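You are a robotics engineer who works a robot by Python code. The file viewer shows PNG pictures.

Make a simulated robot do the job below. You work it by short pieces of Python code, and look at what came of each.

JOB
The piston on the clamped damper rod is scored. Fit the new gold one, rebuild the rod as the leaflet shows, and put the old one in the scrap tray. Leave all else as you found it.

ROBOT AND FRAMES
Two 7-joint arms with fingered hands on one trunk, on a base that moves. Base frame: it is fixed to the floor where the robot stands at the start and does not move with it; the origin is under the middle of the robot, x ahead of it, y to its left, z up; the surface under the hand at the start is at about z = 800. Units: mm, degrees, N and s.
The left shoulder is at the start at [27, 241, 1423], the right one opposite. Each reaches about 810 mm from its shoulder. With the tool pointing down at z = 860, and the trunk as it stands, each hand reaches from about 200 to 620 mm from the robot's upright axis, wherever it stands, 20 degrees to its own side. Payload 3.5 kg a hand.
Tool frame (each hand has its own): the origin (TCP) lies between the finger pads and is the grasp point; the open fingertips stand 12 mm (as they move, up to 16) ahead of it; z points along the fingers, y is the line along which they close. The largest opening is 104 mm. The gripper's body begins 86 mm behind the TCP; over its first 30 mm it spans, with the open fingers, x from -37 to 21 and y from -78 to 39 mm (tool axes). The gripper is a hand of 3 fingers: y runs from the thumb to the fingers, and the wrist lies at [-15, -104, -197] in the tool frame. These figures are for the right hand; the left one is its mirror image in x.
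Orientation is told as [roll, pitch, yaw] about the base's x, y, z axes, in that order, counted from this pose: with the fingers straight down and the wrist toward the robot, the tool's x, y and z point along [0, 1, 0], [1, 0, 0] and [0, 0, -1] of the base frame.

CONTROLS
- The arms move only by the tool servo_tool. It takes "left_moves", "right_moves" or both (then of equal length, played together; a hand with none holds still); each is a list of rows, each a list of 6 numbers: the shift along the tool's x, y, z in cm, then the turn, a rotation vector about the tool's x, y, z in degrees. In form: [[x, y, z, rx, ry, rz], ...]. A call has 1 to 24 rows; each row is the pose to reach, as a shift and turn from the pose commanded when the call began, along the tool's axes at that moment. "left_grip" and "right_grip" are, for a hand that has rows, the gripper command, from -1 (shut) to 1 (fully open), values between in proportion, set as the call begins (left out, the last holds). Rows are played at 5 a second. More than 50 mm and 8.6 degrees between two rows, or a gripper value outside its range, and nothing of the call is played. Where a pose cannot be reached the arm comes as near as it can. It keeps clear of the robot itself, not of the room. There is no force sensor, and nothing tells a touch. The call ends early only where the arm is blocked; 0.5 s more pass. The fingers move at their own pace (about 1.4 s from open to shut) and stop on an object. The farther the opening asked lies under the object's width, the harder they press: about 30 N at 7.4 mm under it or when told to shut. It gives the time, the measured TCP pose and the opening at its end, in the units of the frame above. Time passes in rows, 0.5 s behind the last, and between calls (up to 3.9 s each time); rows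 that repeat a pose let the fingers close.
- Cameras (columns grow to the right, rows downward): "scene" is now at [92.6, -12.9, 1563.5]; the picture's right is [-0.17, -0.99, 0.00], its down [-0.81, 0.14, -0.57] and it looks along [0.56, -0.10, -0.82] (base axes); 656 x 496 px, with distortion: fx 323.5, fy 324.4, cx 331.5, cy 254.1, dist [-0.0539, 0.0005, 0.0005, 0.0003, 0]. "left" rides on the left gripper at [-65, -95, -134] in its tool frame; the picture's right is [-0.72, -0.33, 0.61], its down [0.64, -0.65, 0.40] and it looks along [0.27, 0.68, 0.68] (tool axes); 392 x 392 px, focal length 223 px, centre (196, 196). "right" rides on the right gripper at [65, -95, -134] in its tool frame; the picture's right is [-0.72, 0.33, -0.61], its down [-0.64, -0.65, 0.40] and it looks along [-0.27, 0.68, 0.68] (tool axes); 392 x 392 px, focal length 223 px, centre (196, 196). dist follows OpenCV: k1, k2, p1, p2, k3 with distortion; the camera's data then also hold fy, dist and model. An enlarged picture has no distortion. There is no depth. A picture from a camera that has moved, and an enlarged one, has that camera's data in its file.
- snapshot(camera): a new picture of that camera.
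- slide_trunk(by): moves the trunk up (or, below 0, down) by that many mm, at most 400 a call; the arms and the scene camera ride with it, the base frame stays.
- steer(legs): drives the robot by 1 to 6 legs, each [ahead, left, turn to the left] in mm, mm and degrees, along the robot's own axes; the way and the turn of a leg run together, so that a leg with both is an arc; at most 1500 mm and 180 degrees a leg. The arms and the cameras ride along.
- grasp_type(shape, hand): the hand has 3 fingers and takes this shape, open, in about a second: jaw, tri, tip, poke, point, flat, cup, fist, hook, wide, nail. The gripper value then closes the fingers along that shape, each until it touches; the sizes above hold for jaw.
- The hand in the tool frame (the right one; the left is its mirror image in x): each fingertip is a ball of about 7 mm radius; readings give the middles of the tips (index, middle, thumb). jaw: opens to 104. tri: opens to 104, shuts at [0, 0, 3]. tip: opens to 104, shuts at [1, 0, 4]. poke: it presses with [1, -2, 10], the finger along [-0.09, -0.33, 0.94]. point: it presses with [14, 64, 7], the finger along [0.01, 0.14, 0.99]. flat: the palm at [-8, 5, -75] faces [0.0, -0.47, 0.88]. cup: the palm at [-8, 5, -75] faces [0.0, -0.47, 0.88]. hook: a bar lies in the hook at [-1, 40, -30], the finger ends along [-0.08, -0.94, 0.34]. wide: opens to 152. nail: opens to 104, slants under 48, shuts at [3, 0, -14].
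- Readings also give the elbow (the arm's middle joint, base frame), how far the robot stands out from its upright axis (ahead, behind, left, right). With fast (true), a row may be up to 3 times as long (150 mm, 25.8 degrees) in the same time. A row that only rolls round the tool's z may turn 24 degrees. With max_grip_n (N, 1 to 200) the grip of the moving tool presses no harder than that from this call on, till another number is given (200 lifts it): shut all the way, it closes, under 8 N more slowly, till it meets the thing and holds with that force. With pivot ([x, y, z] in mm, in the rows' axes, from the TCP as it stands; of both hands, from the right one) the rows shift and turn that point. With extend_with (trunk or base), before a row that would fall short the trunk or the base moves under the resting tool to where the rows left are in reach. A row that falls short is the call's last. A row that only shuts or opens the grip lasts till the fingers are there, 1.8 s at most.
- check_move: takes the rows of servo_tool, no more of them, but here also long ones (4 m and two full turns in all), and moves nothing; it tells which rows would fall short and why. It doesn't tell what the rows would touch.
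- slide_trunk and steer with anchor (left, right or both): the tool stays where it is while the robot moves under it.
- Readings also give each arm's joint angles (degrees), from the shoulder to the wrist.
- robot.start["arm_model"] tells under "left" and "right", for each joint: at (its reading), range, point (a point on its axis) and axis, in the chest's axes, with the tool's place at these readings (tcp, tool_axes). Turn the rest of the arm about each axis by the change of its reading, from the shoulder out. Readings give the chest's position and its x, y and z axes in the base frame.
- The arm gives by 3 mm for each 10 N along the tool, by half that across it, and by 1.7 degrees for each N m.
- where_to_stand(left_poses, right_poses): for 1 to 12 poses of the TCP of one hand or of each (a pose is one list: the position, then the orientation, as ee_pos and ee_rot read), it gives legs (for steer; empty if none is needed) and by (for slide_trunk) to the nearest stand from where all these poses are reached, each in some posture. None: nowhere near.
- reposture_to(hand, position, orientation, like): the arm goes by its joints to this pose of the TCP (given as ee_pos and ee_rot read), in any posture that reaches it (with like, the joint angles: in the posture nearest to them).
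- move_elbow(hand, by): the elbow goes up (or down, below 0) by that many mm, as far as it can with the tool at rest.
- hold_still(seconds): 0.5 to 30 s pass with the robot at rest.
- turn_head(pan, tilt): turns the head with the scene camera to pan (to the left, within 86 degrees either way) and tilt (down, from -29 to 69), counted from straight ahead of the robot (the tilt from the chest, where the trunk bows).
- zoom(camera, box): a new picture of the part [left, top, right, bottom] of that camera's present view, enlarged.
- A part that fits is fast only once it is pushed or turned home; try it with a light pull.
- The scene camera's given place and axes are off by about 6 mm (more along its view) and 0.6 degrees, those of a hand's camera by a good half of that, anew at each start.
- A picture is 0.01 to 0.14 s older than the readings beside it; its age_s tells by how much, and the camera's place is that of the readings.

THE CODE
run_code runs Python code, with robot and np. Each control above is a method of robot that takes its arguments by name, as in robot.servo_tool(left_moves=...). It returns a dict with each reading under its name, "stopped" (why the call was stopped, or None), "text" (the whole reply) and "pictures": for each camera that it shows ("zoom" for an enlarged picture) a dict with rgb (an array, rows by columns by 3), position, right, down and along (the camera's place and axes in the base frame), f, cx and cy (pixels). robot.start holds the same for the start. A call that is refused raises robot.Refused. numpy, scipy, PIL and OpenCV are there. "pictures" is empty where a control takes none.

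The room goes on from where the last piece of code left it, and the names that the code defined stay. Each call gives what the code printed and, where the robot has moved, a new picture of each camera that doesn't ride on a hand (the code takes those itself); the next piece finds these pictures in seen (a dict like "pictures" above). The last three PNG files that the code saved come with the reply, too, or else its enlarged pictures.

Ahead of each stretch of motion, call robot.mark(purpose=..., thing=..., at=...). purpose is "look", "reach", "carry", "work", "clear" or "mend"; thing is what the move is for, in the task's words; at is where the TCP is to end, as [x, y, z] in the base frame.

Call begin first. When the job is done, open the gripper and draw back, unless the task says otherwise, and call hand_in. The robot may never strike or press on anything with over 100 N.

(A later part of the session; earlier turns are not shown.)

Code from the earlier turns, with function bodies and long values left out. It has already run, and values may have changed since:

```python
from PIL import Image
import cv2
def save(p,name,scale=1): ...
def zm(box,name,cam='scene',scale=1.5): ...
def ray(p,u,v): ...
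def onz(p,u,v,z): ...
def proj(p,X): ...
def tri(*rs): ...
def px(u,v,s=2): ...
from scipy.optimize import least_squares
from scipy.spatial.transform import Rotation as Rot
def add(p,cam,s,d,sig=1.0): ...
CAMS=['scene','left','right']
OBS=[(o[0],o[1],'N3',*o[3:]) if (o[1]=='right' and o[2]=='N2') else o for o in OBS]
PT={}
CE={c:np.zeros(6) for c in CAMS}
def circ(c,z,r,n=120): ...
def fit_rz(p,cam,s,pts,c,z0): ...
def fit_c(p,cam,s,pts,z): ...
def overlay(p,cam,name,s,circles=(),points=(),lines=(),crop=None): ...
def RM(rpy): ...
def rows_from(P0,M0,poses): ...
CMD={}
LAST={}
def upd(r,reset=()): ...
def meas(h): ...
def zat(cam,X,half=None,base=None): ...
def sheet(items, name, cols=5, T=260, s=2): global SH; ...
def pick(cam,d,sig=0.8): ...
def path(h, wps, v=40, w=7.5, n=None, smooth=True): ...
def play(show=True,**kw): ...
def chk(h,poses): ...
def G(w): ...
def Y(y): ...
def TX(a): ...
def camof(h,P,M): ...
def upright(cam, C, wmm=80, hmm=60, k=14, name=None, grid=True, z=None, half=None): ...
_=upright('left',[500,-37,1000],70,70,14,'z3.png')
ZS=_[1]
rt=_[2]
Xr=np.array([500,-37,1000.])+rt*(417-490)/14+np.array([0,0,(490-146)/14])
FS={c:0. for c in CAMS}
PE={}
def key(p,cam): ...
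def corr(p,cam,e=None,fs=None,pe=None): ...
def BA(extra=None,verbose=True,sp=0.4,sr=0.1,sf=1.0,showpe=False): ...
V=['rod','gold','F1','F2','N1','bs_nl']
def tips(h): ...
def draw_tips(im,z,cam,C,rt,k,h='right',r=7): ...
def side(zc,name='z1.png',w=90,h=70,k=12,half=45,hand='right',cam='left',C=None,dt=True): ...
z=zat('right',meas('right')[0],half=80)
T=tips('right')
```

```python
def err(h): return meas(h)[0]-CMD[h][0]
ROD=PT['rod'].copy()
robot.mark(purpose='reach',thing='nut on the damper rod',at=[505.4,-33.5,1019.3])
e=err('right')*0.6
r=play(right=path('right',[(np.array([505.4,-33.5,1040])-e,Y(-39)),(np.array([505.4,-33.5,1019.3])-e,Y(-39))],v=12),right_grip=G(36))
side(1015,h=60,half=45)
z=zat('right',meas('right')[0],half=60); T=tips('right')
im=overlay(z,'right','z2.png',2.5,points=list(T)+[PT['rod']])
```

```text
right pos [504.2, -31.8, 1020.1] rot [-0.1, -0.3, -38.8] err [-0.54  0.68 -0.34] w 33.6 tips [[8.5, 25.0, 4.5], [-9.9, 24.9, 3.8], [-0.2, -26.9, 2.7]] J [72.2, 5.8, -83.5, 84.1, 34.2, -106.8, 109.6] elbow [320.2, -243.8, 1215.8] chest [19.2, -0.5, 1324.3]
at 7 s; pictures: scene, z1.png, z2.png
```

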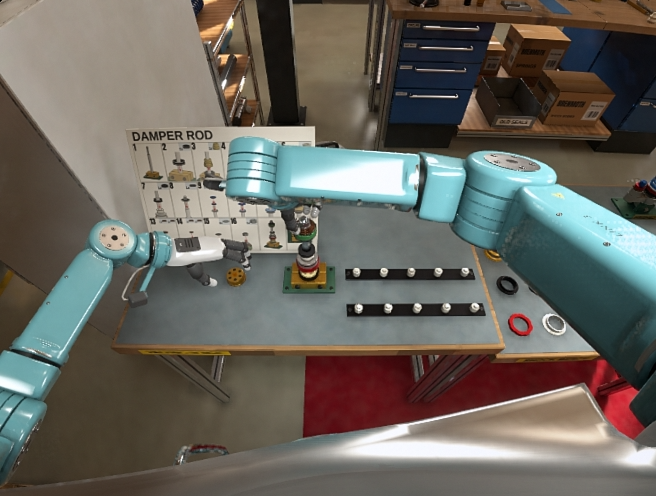

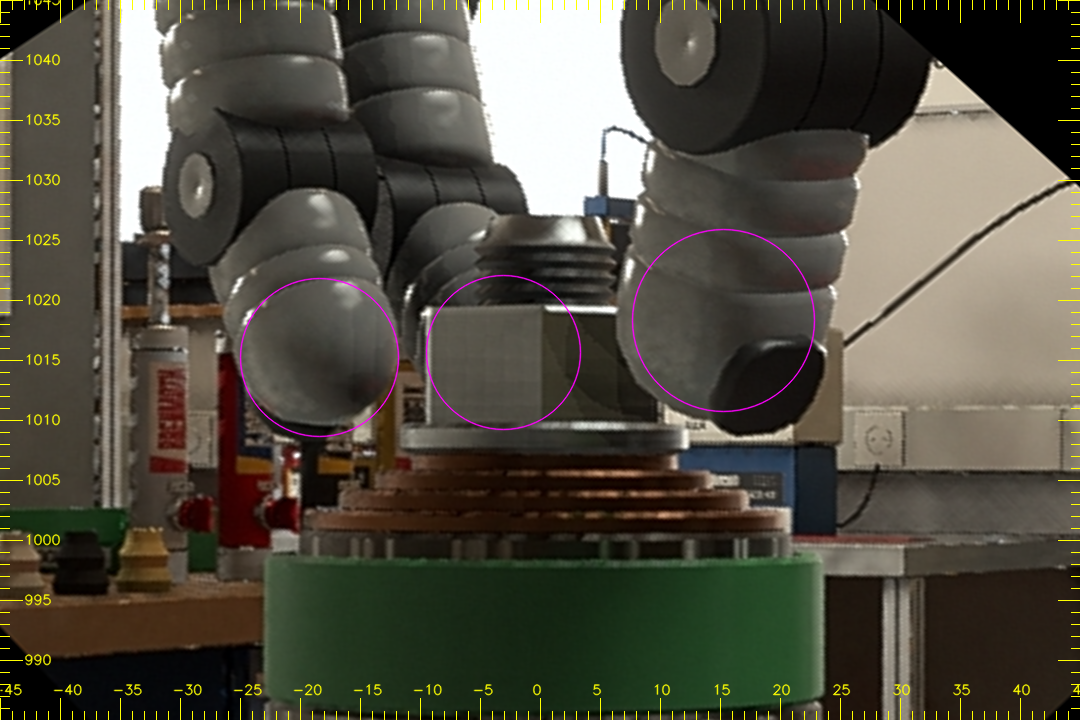

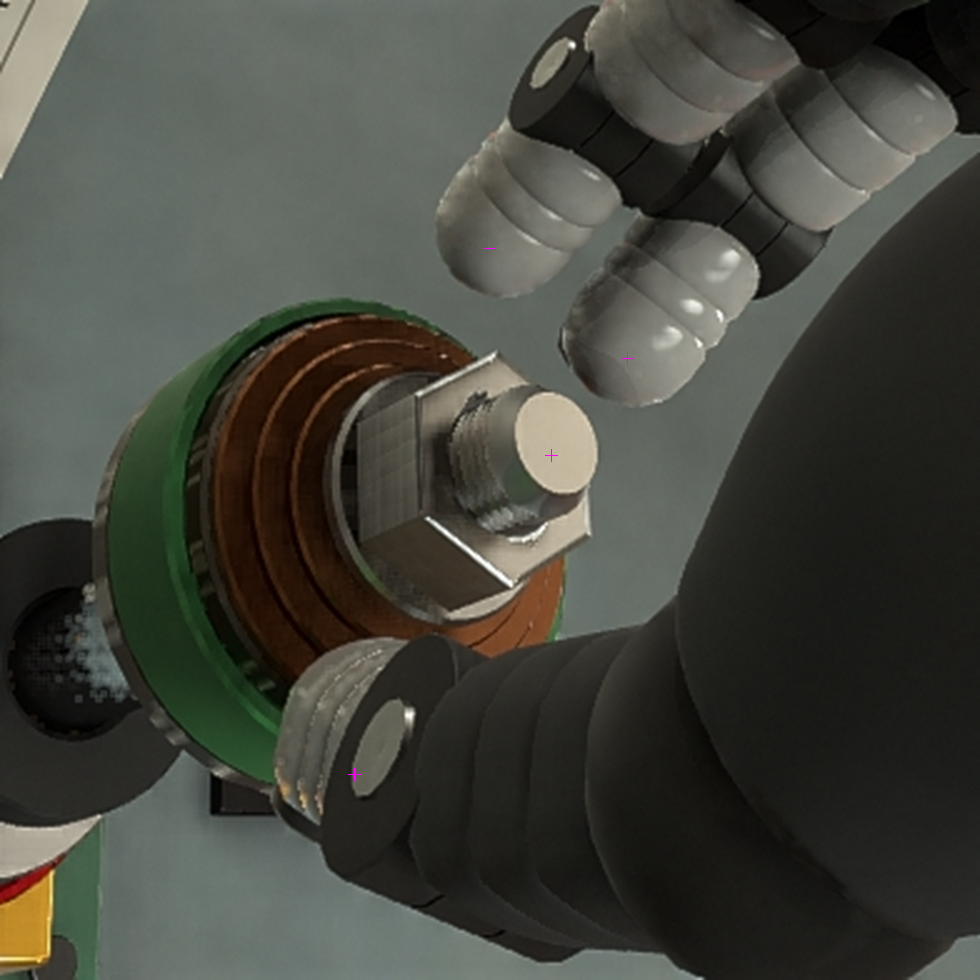

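```python
AX=np.array([505.5,-33.7])
def at_rod(z,yaw,off=(-0.5,0),ax=None):
    M=Y(yaw); return (np.array([*(AX if ax is None else ax),z])-M@np.array([off[0],off[1],0]),M)
robot.mark(purpose='work',thing='nut: unscrew',at=[505.5,-33.7,1019.5])
p=at_rod(1019.6,-39)
r=play(right=[p]*4,right_grip=-1)
a=side(1015,None,h=50,half=45)
r=play(right=path('right',[at_rod(1019.9,21)],w=8))
b=side(1015,None,h=50,half=45); Image.fromarray(np.vstack([a,b])).save('z1.png')
z=zat('right',meas('right')[0],half=60); T=tips('right')
im=overlay(z,'right','z2.png',2.5,points=list(T)+[PT['rod']])
```

```text
right pos [505.4, -34.1, 1020.2] rot [-0.1, -0.3, -38.8] err [-0.41 -0.79  0.6 ] w 9.5 tips [[8.0, 8.8, 4.3], [-9.2, 12.5, 3.0], [0.0, -11.0, 0.9]] J [72.2, 6.0, -83.5, 84.0, 34.1, -106.6, 109.5] elbow [322.1, -244.6, 1218.1] chest [18.9, -0.5, 1324.3]
right pos [505.7, -33.6, 1026.0] rot [0.1, -0.7, 20.8] err [ 0.38 -0.37  6.1 ] w 5.6 tips [[1.6, 9.0, 2.8], [-10.7, -5.4, -4.3], [13.3, -3.1, -1.5]] J [76.7, 25.6, -88.2, 100.0, 42.3, -66.6, 61.3] elbow [312.9, -343.6, 1240.7] chest [17.5, 0.1, 1322.2]
at 11 s; pictures: scene, z1.png, z2.png
```

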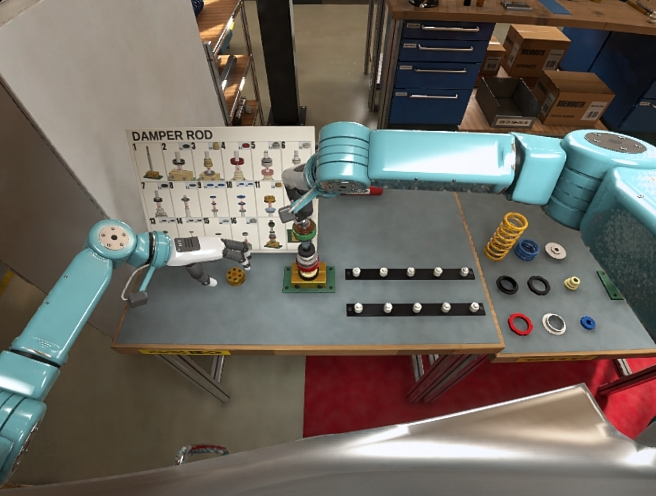

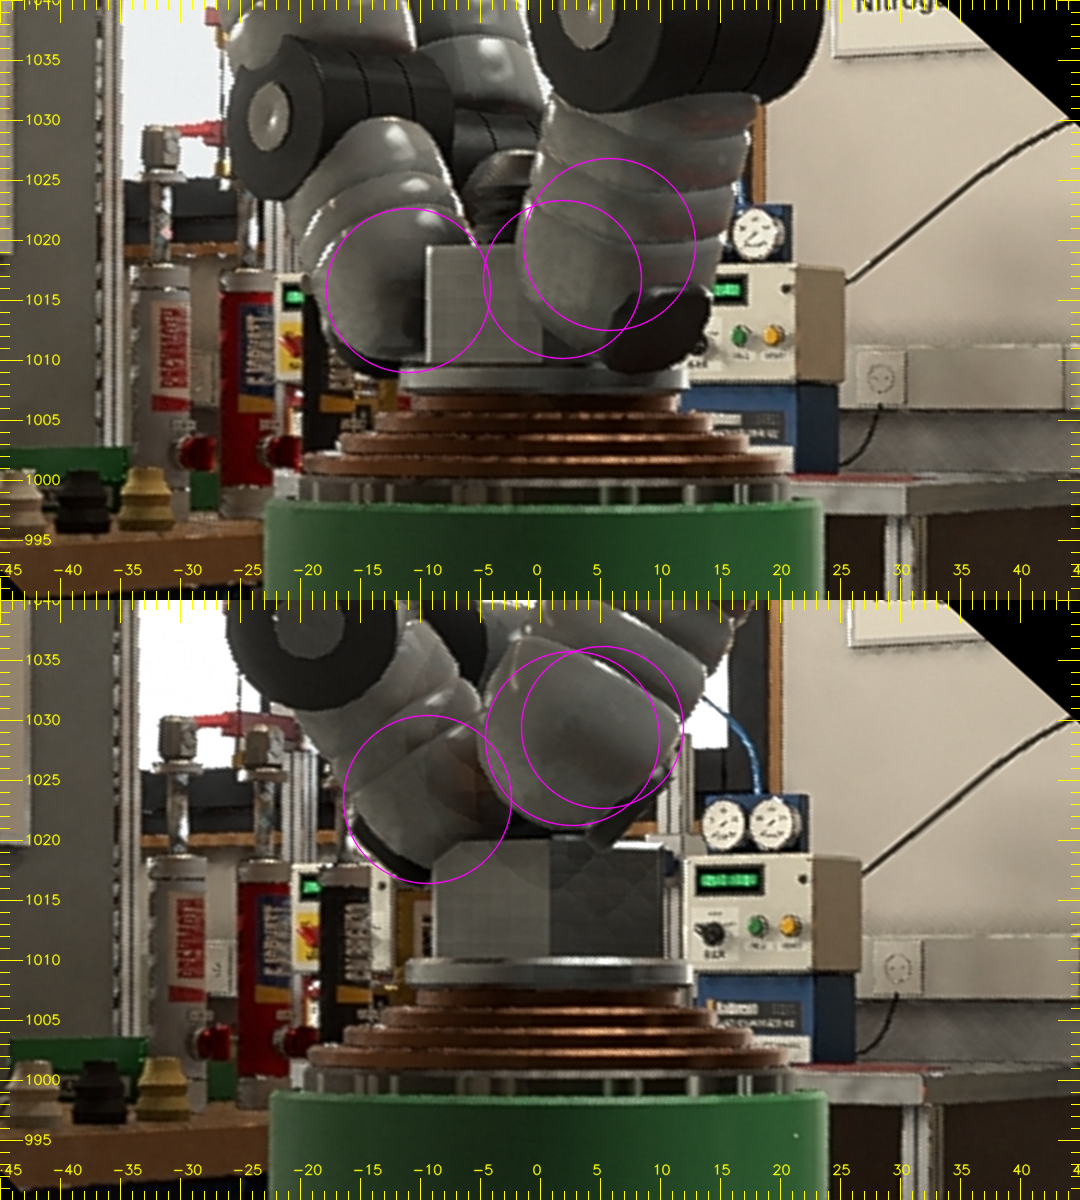

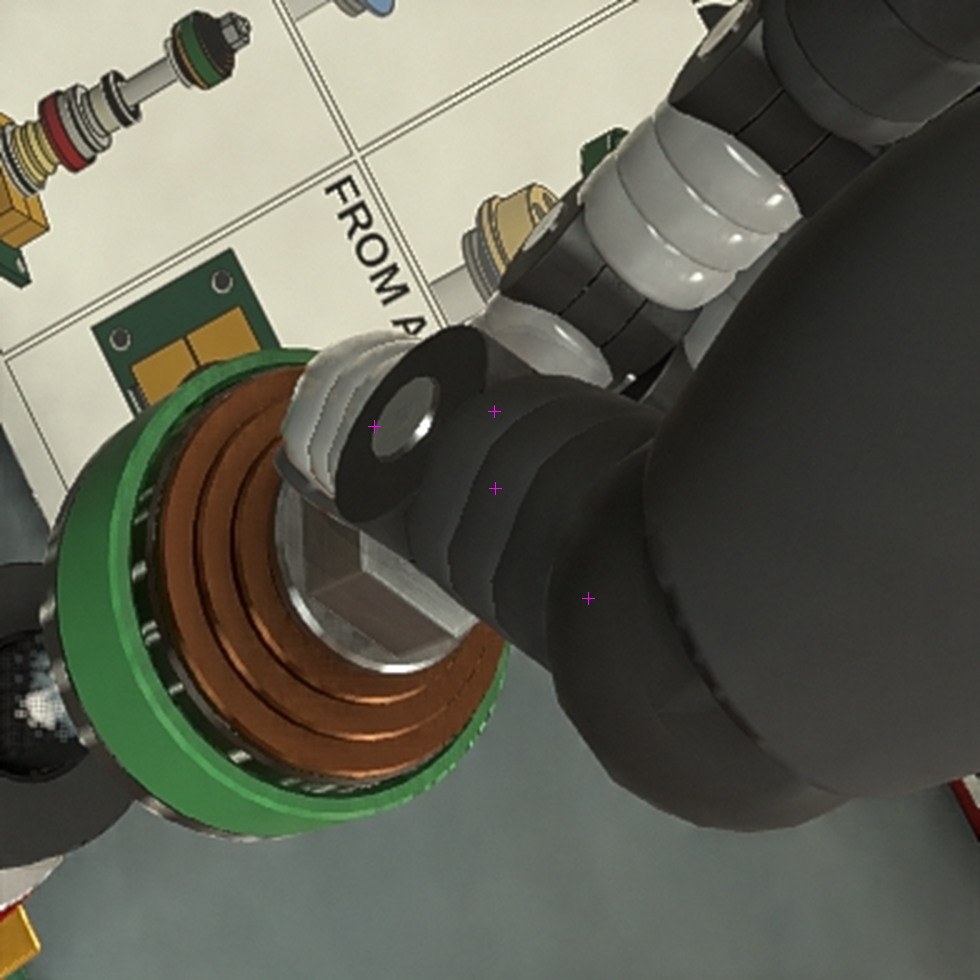

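```python
robot.mark(purpose='mend',thing='nut: grip anew after the fingers slipped',at=[505.5,-33.7,1018.5])
r=play(right=[at_rod(1024,21),at_rod(1026,19),at_rod(1026,16),at_rod(1026,14)],right_grip=G(40))
r=robot.grasp_type(shape='tip',hand='right'); upd(r); print(r['right_fingertips'],r['right_gripper_width'],r['right_ee_pos'])
r=play(right=path('right',[at_rod(1018.3,13,(1,0))],n=4),right_grip=G(30))
side(1015,h=60,half=45)
z=zat('right',meas('right')[0],half=60); T=tips('right')
im=overlay(z,'right','z2.png',2.5,points=list(T)+[PT['rod']])
```

```text
right pos [505.4, -34.6, 1024.4] rot [0.1, -0.1, 14.1] err [ 0.02 -1.39 -1.6 ] w 40.6 tips [[9.8, 27.1, 4.1], [-8.4, 26.3, 3.9], [0.0, -29.4, 3.5]] J [75.9, 24.3, -87.6, 100.3, 39.9, -71.8, 67.9] elbow [313.2, -340.5, 1234.6] chest [20.0, -0.3, 1322.7]
[[0.0, 58.1, 1.8], [-9.4, -3.4, -46.4], [-0.2, -59.1, 2.1]] 91.4 [504.2, -35.5, 1024.3]
right pos [506.2, -36.1, 1016.4] rot [0.0, 0.1, 13.1] err [ 0.48 -1.43 -1.9 ] w 32.5 tips [[0.1, 20.0, 3.5], [-9.2, -3.3, -48.6], [0.7, -22.8, 2.8]] J [75.1, 24.1, -87.8, 99.8, 38.8, -72.0, 68.9] elbow [310.8, -336.3, 1234.5] chest [19.9, -0.2, 1322.7]
at 15 s; pictures: scene, z1.png, z2.png
```

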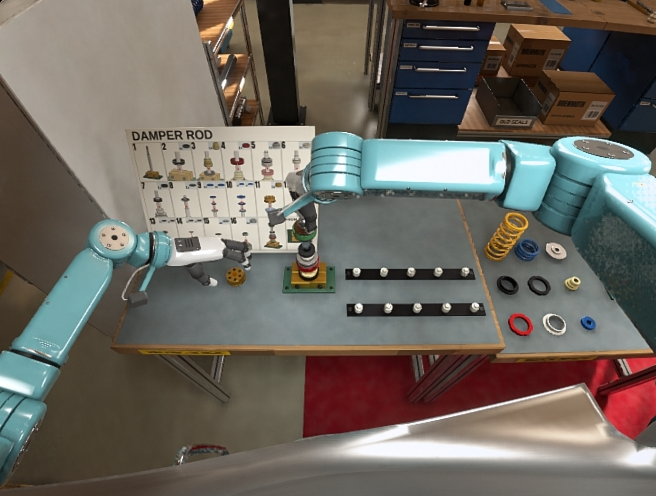

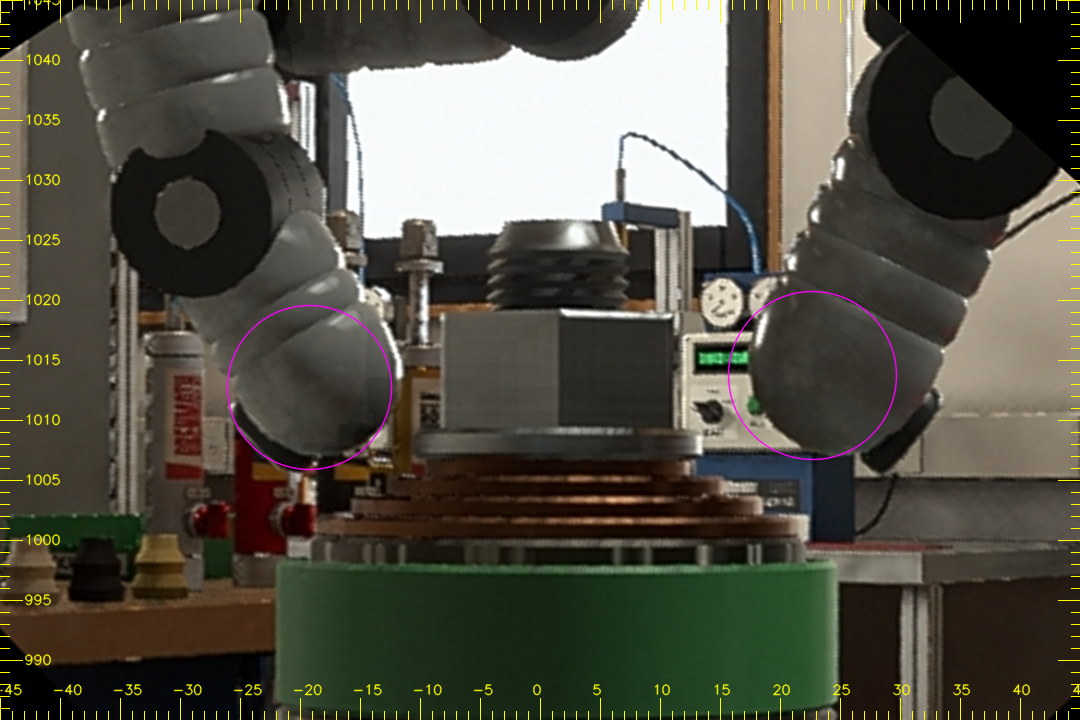

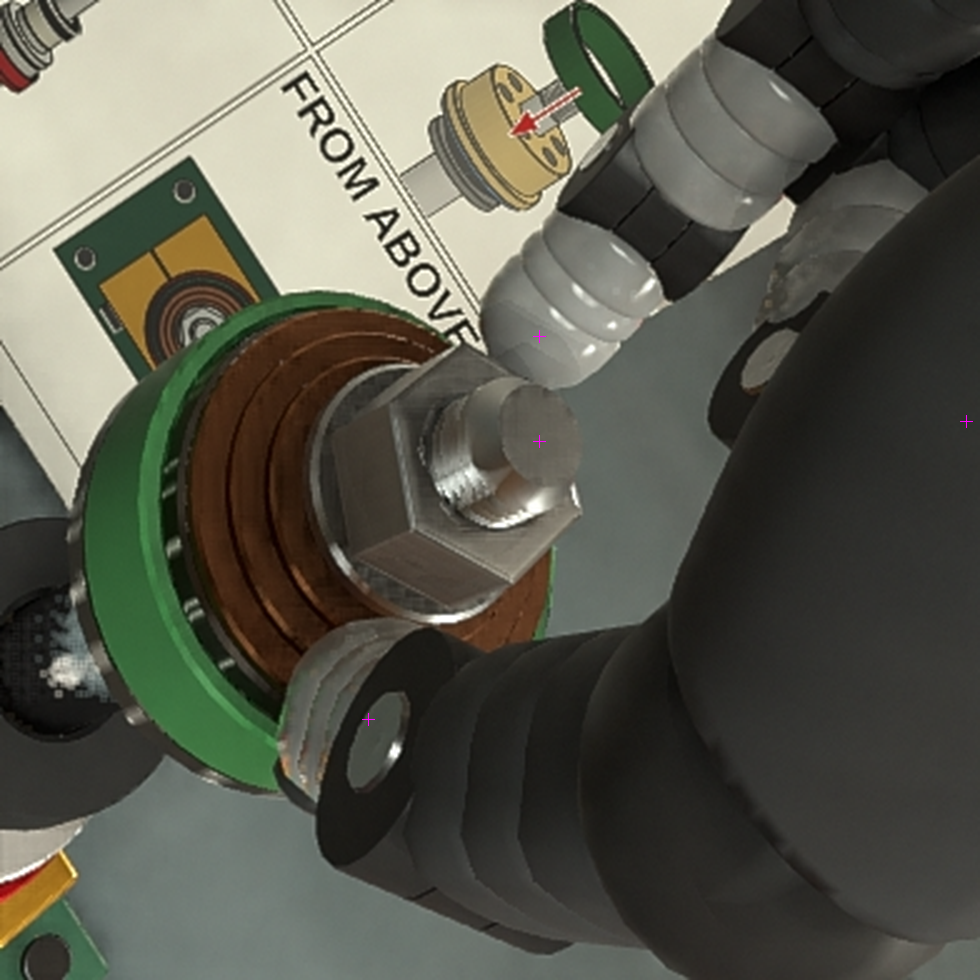

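```python
EB=np.array([0.4,-1.3,-1.6])
def cm(p): return (p[0]-EB,p[1])
robot.mark(purpose='work',thing='nut: unscrew',at=[505.5,-33.7,1018])
r=play(right=[cm(at_rod(1017.9,13,(0.4,0)))]*5,right_grip=-1,max_grip_n=18)
a=side(1015,None,h=40,half=45)
r=play(right=path('right',[cm(at_rod(1017.9,38,(0.4,0)))],w=6))
b=side(1015,None,h=40,half=45); Image.fromarray(np.vstack([a,b])).save('z1.png')
z=zat('right',meas('right')[0],half=60); T=tips('right')
im=overlay(z,'right','z2.png',2.5,points=list(T)+[PT['rod']])
```

```text
right pos [505.5, -33.4, 1018.4] rot [0.0, 0.0, 13.2] err [ 0.31 -0.61 -1.1 ] w 17.1 tips [[0.0, 13.2, 2.9], [-9.8, -4.5, -50.1], [0.6, -15.5, 2.4]] J [75.1, 23.7, -87.7, 99.8, 38.7, -72.2, 69.1] elbow [311.9, -338.4, 1235.4] chest [20.1, -0.1, 1322.7]
right pos [507.3, -34.2, 1019.2] rot [0.1, -0.2, 37.9] err [ 1.95 -1.48 -0.3 ] w 15.0 tips [[2.3, 9.7, 2.5], [-8.7, -2.3, -59.2], [3.3, -11.8, 1.6]] J [77.7, 28.4, -89.7, 96.6, 53.3, -53.8, 39.4] elbow [306.8, -356.1, 1251.3] chest [17.5, -0.2, 1325.0]
at 18 s; pictures: scene, z1.png, z2.png
```

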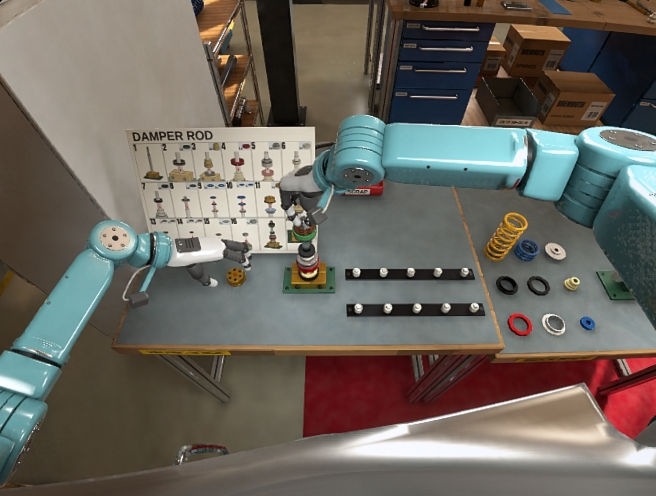

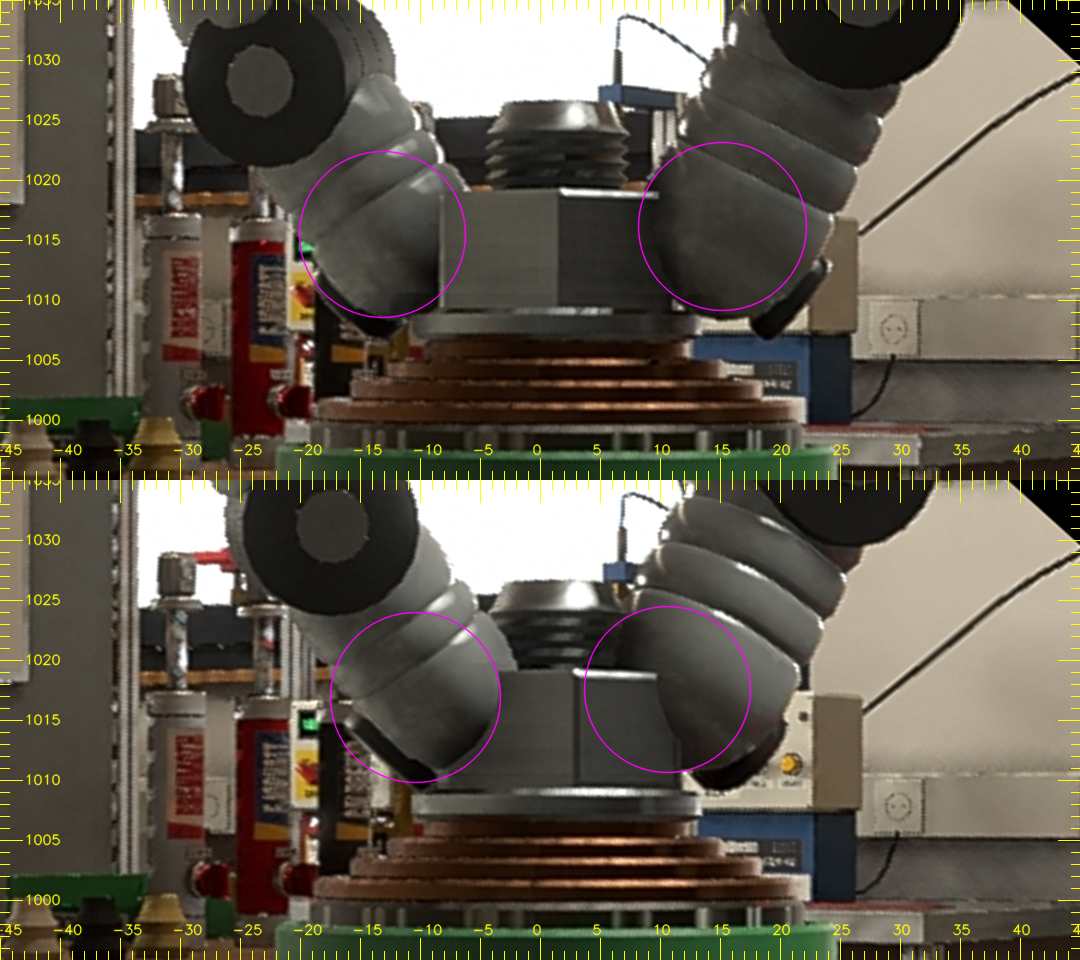

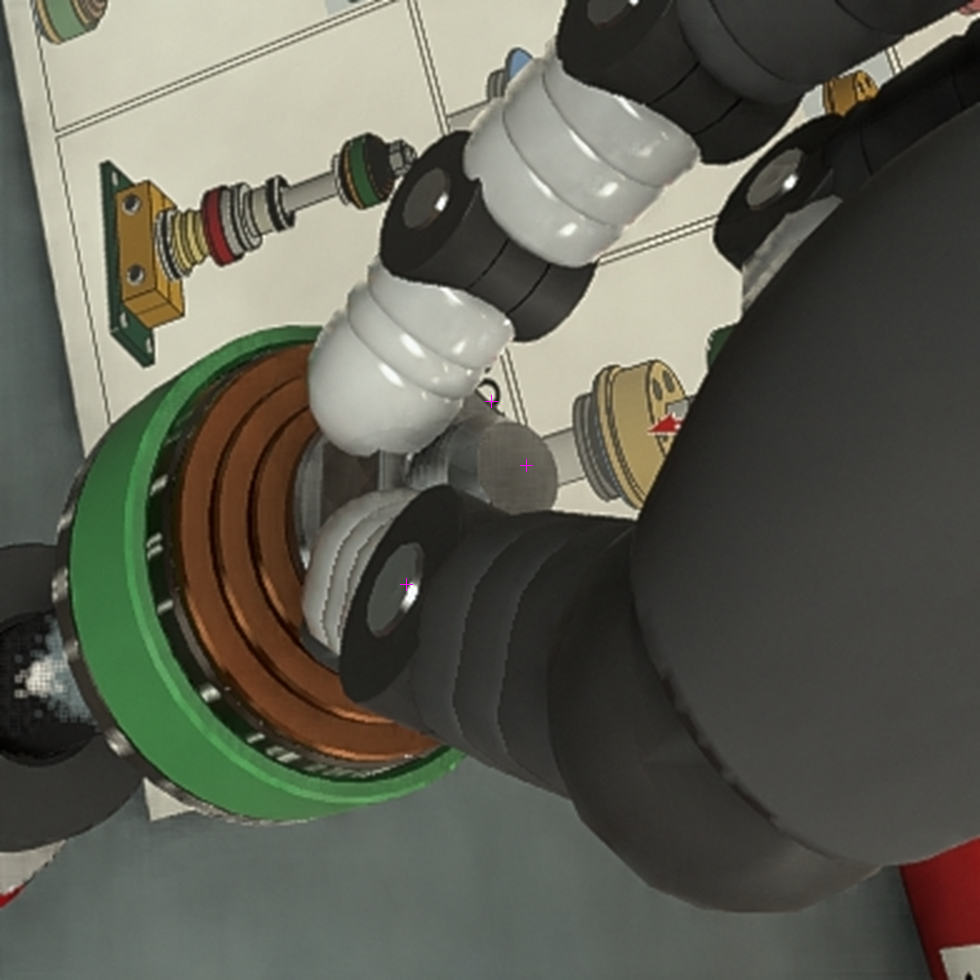

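```python
EB=np.array([1.2,-1.3,-0.6])
r=play(right=[cm(at_rod(1017.5,38,(0.4,0)))]*2+path('right',[cm(at_rod(1017.5,63,(0.4,0)))],w=6),right_grip=-1,max_grip_n=10)
b=side(1015,'z1.png',h=40,half=45)
z=zat('right',meas('right')[0],half=60); T=tips('right')
im=overlay(z,'right','z2.png',2.5,points=list(T)+[PT['rod']])
```

```text
right pos [499.5, -27.7, 1018.7] rot [0.6, -0.3, 63.3] err [-5.16  4.88  0.6 ] w 9.2 tips [[1.5, 7.4, 2.6], [-8.7, -2.3, -59.2], [6.1, -7.1, 0.1]] J [78.5, 28.2, -89.5, 88.2, 80.1, -46.0, -3.6] elbow [308.4, -360.0, 1253.5] chest [17.2, 2.1, 1324.1]
at 21 s; pictures: scene, z1.png, z2.png
```

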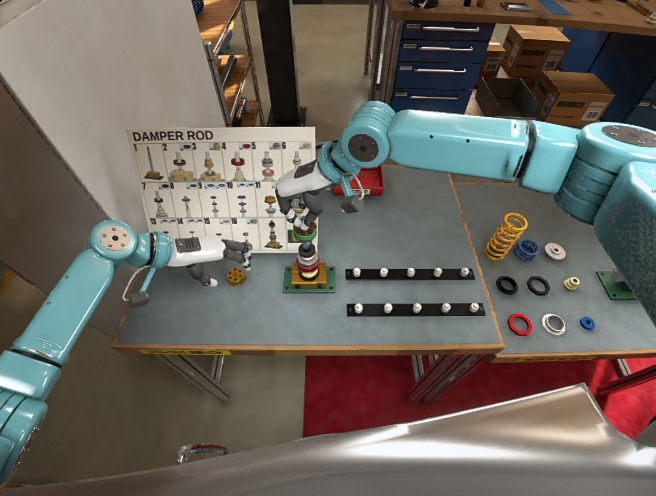

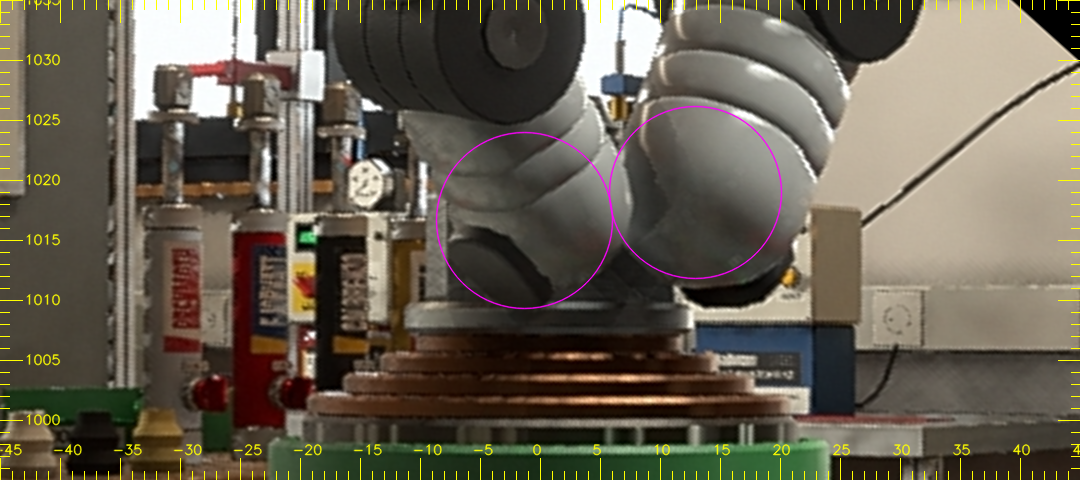

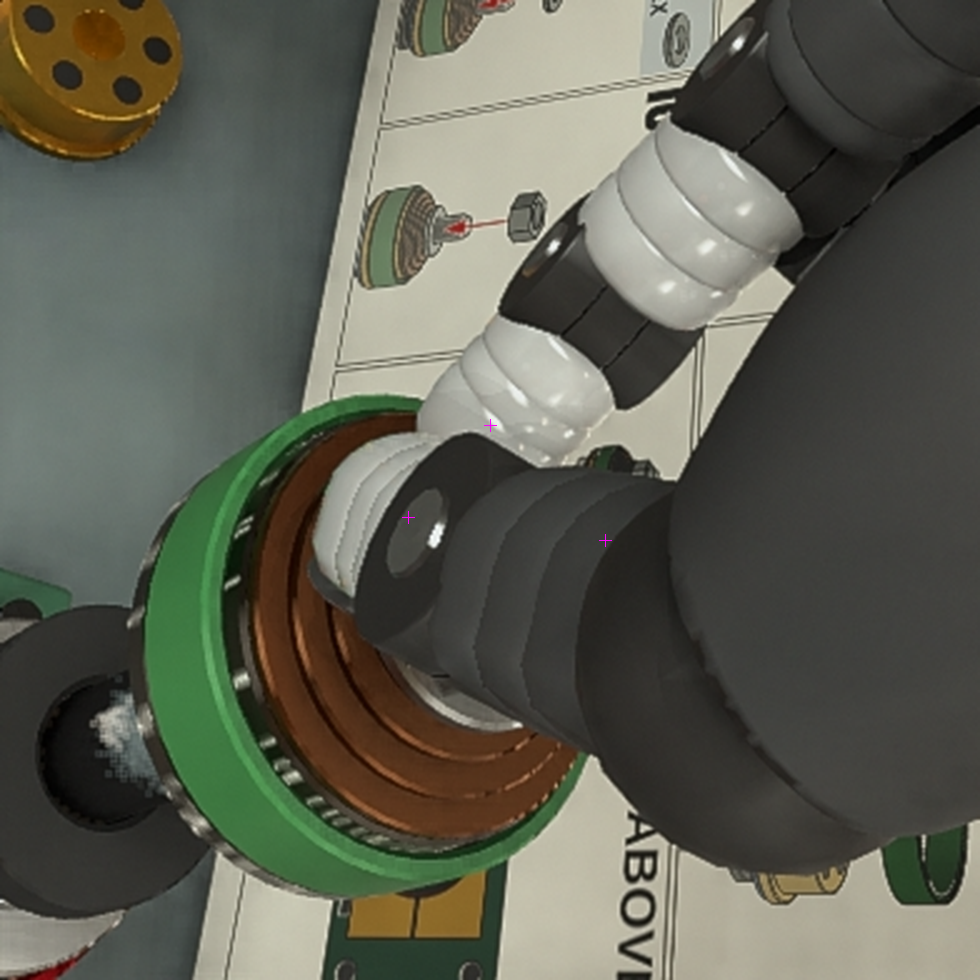

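```python
robot.mark(purpose='mend',thing='nut: let go after the pinch slid off',at=[505.5,-33.7,1018])
r=play(right=[CMD['right']]*3,right_grip=G(38))
b=side(1015,'z1.png',h=40,half=40,k=14,w=80)
z=zat('right',meas('right')[0],half=50); T=tips('right')
im=overlay(z,'right','z2.png',2.5,points=list(T)+[PT['rod']]); ZR=z
```

```text
right pos [504.6, -33.6, 1017.2] rot [-0.2, -0.1, 63.0] err [-0.06 -1.02 -0.9 ] w 37.3 tips [[-0.3, 26.1, 4.2], [-9.7, -4.3, -47.1], [0.4, -26.4, 3.9]] J [78.4, 28.5, -89.5, 87.8, 79.9, -46.0, -4.1] elbow [310.3, -359.4, 1253.3] chest [19.1, -0.4, 1324.7]
at 22 s; pictures: scene, z1.png, z2.png
```

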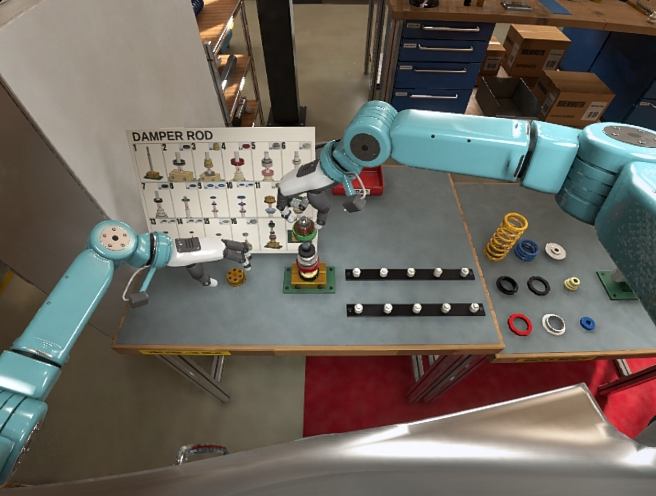

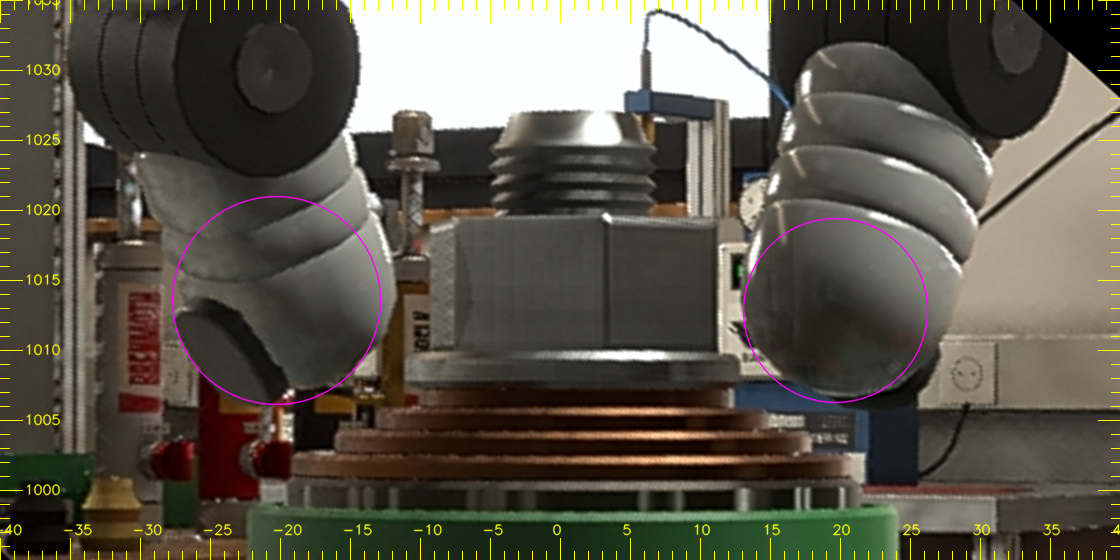

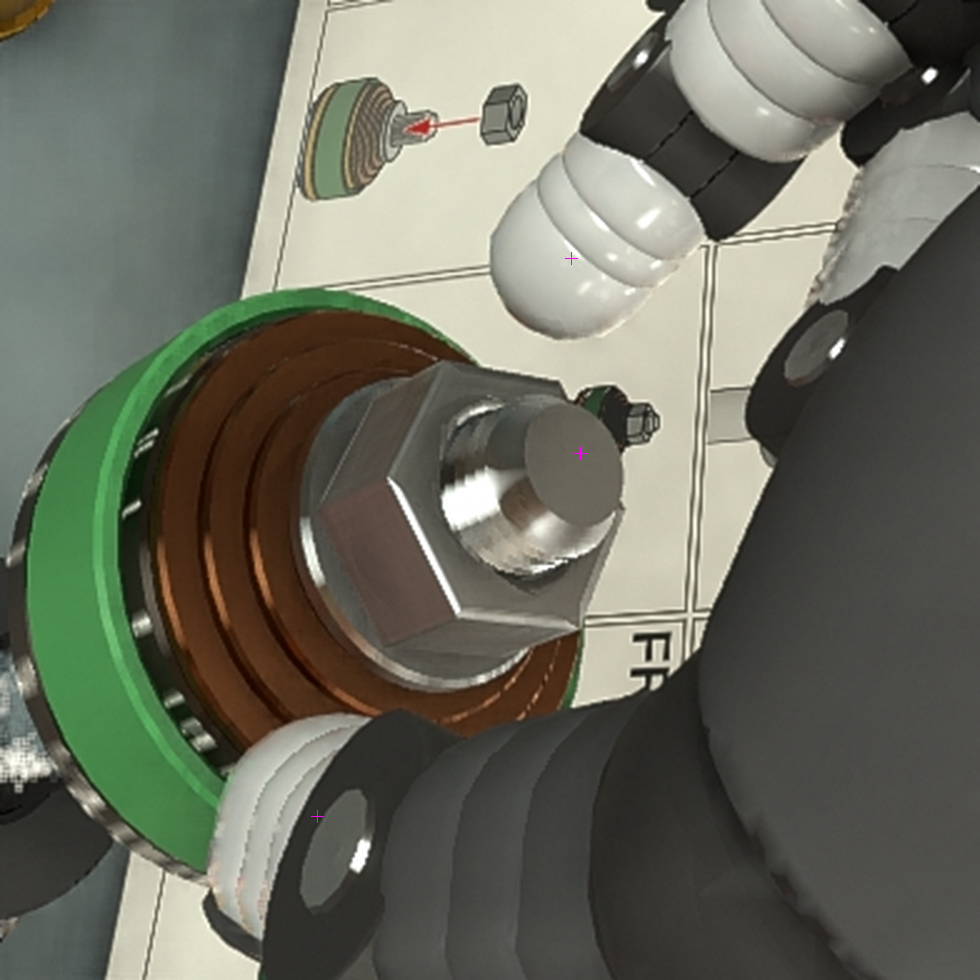

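```python
def rel(z,uv,s,zt,h='right'):
    X=onz(corr(z,h),*px(*uv,s),zt); P,M=meas(h); return X,M.T@(X-P)
X,t=rel(ZR,(573,464),2.5,PT['rod'][2]); print(X,t,'true err',(meas('right')[0]+PT['rod']-X)-CMD['right'][0])
q=corr(ZR,'right')
H=np.array([onz(q,*px(u,v,2.5),1019.4) for u,v in [(390,478),(457,613),(580,624),(624,508),(562,382),(441,361)]])
print(np.degrees(np.arctan2(H[:,1]-X[1],H[:,0]-X[0]))%60,np.hypot(*(H[:,:2]-X[:2]).T),H.mean(0))
```

```text
[ 504.64  -34.39 1027.08] [-0.43 -0.67 -9.88] true err [ 0.67 -0.11 -0.9 ]
[3.02 2.51 4.47 2.85 0.62 2.94] [10.5  10.62 10.77 10.94 11.07 10.87] [ 504.83  -34.32 1019.4 ]
at 22 s; pictures: none, as the robot has not moved
```

```python
EB=np.array([0.6,-0.7,-1.1]); OFF=(1.5,-1.0)
robot.mark(purpose='work',thing='nut: unscrew',at=[505.5,-33.7,1018.2])
r=play(right=path('right',[cm(at_rod(1018.2,35,OFF))]),right_grip=G(28))
z0=zat('right',meas('right')[0],half=50); a0=overlay(z0,'right',None,2,points=list(tips('right'))+[PT['rod']])
r=play(right=[CMD['right']]*4+path('right',[cm(at_rod(1018.2,65,OFF))],w=7),right_grip=-1,max_grip_n=22)
b=side(1015,'z1.png',h=40,half=40,k=14,w=80)
z=zat('right',meas('right')[0],half=50); a1=overlay(z,'right',None,2,points=list(tips('right'))+[PT['rod']]); ZR=z
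Image.fromarray(np.hstack([a0,a1])).save('z2.png')
_=zat('scene',PT['rod']-[0,0,12],half=25); save(_,'z3.png',1.5)
```

```text
right pos [507.6, -34.2, 1019.8] rot [0.2, -0.3, 35.0] err [ 1.02 -0.54  0.5 ] w 27.2 tips [[-0.3, 20.9, 4.1], [-9.7, -4.3, -47.1], [-0.4, -21.9, 3.1]] J [78.4, 28.2, -90.5, 97.3, 51.4, -55.0, 43.9] elbow [307.0, -359.9, 1250.9] chest [18.8, -0.4, 1322.8]
right pos [510.5, -33.9, 1027.2] rot [-0.4, -0.6, 64.5] err [ 3.82 -1.17  7.9 ] w 10.3 tips [[0.6, 7.0, 2.9], [-8.9, -2.7, -59.4], [5.3, -9.9, 1.3]] J [80.9, 28.2, -90.9, 86.7, 83.7, -45.4, -7.3] elbow [312.5, -358.4, 1262.6] chest [17.9, -1.5, 1323.3]
at 27 s; pictures: scene, z1.png, z2.png, z3.png
```

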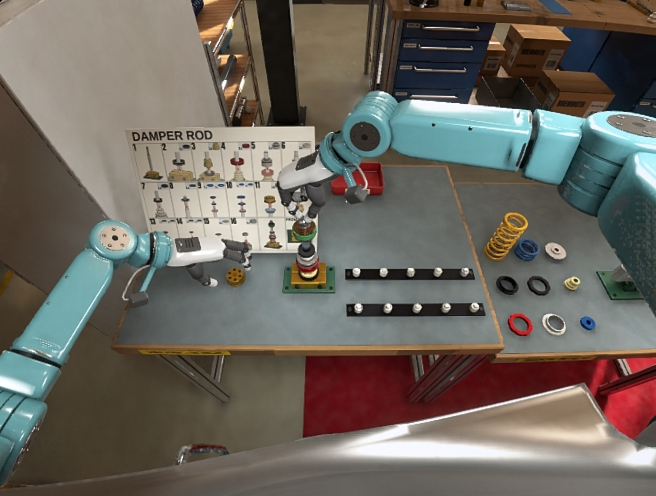

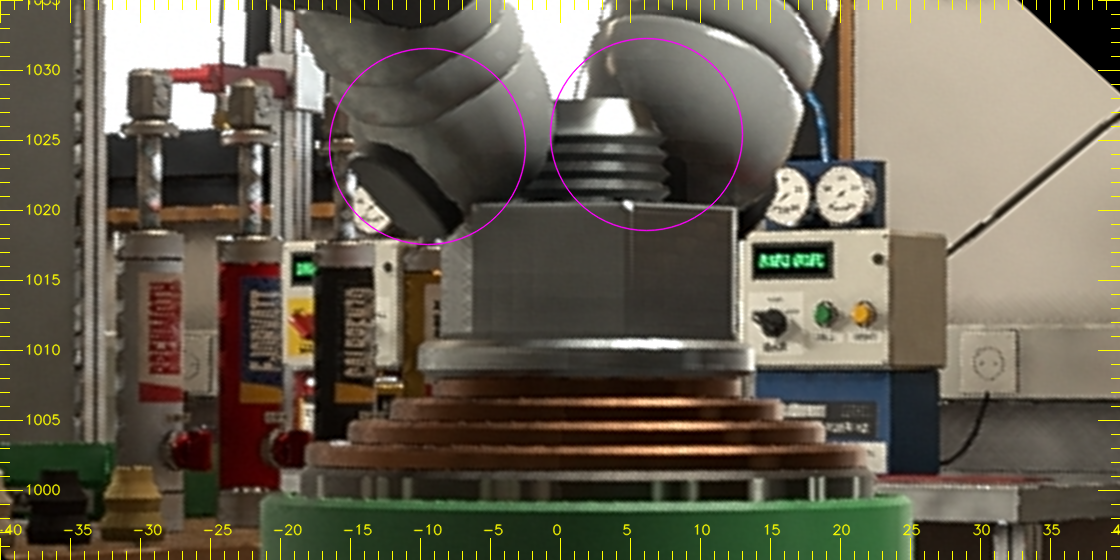

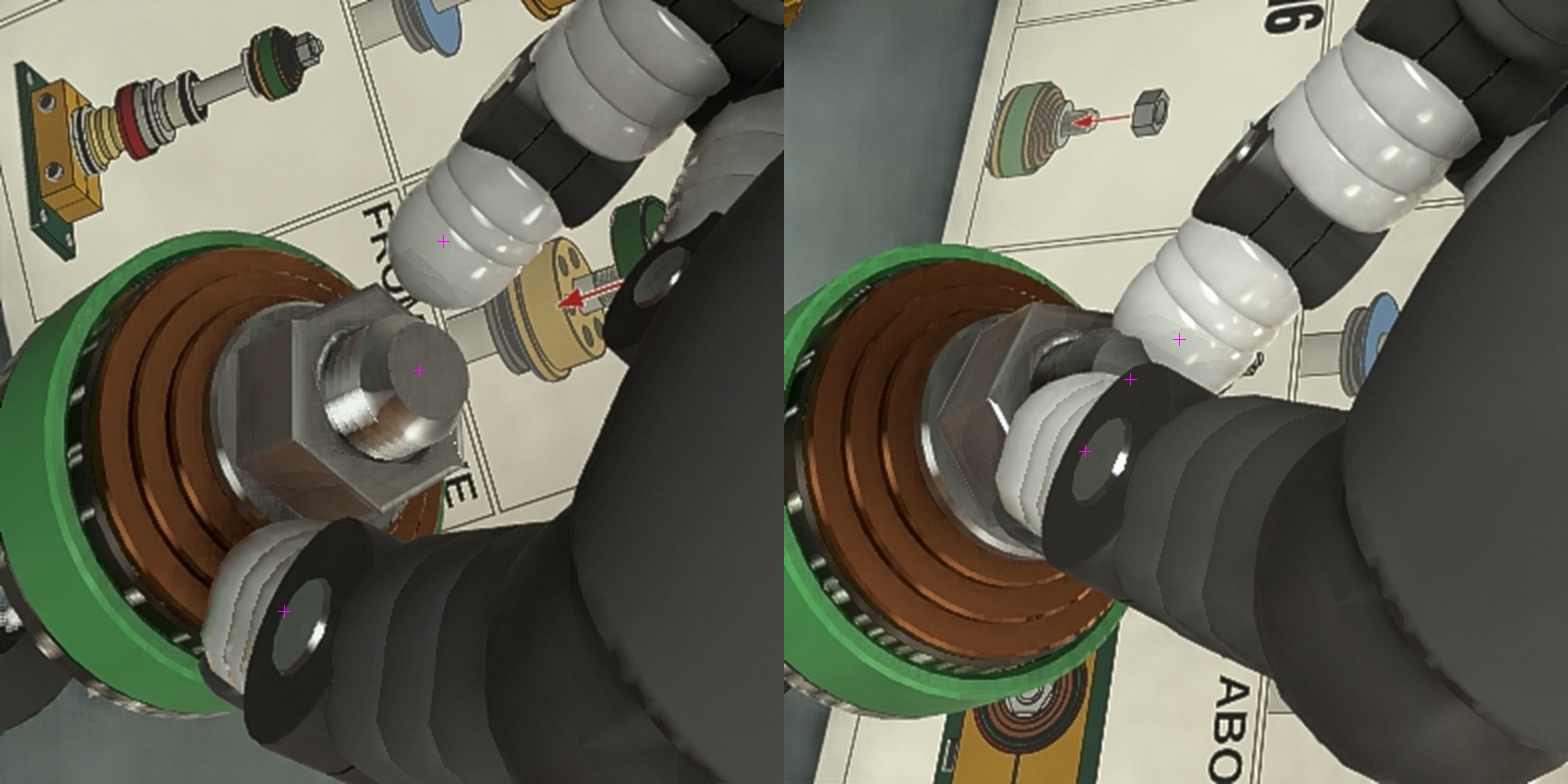

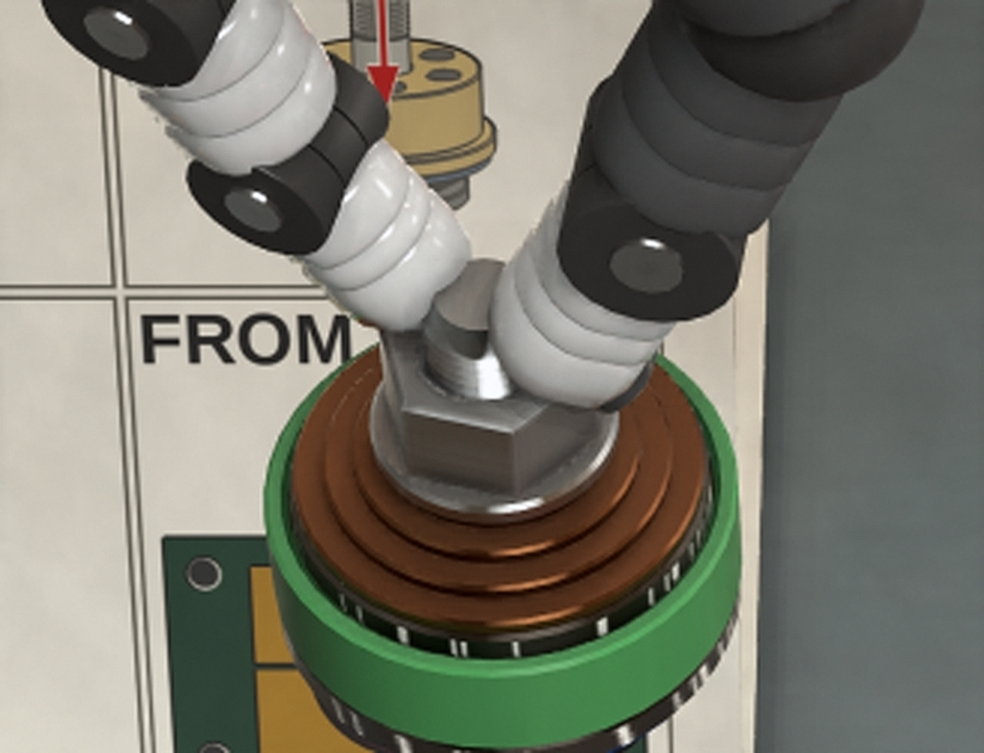

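```python
robot.mark(purpose='mend',thing='nut: grip lower on the flats',at=[505.5,-33.7,1016])
EB=np.array([0.9,-0.6,0.0]); OFF=(1.2,-1.0)
r=play(right=[cm(at_rod(1023,65,OFF)),cm(at_rod(1023,63,OFF))]+path('right',[cm(at_rod(1021,58,OFF)),cm(at_rod(1015.8,39,OFF))],n=6)[1:],right_grip=G(30))
b=side(1015,'z1.png',h=40,half=40,k=14,w=80)
z=zat('right',meas('right')[0],half=50); a1=overlay(z,'right','z2.png',2.5,points=list(tips('right'))+[PT['rod']]); ZR=z
```

```text
right pos [506.2, -34.8, 1014.5] rot [0.2, 0.2, 38.9] err [ 0.07 -1.4  -1.3 ] w 29.9 tips [[0.0, 22.3, 4.8], [-9.0, -3.6, -47.1], [0.0, -22.7, 3.1]] J [79.6, 28.4, -92.9, 96.2, 54.7, -51.3, 39.4] elbow [310.6, -360.0, 1252.9] chest [18.4, -1.0, 1323.6]
at 29 s; pictures: scene, z1.png, z2.png
```

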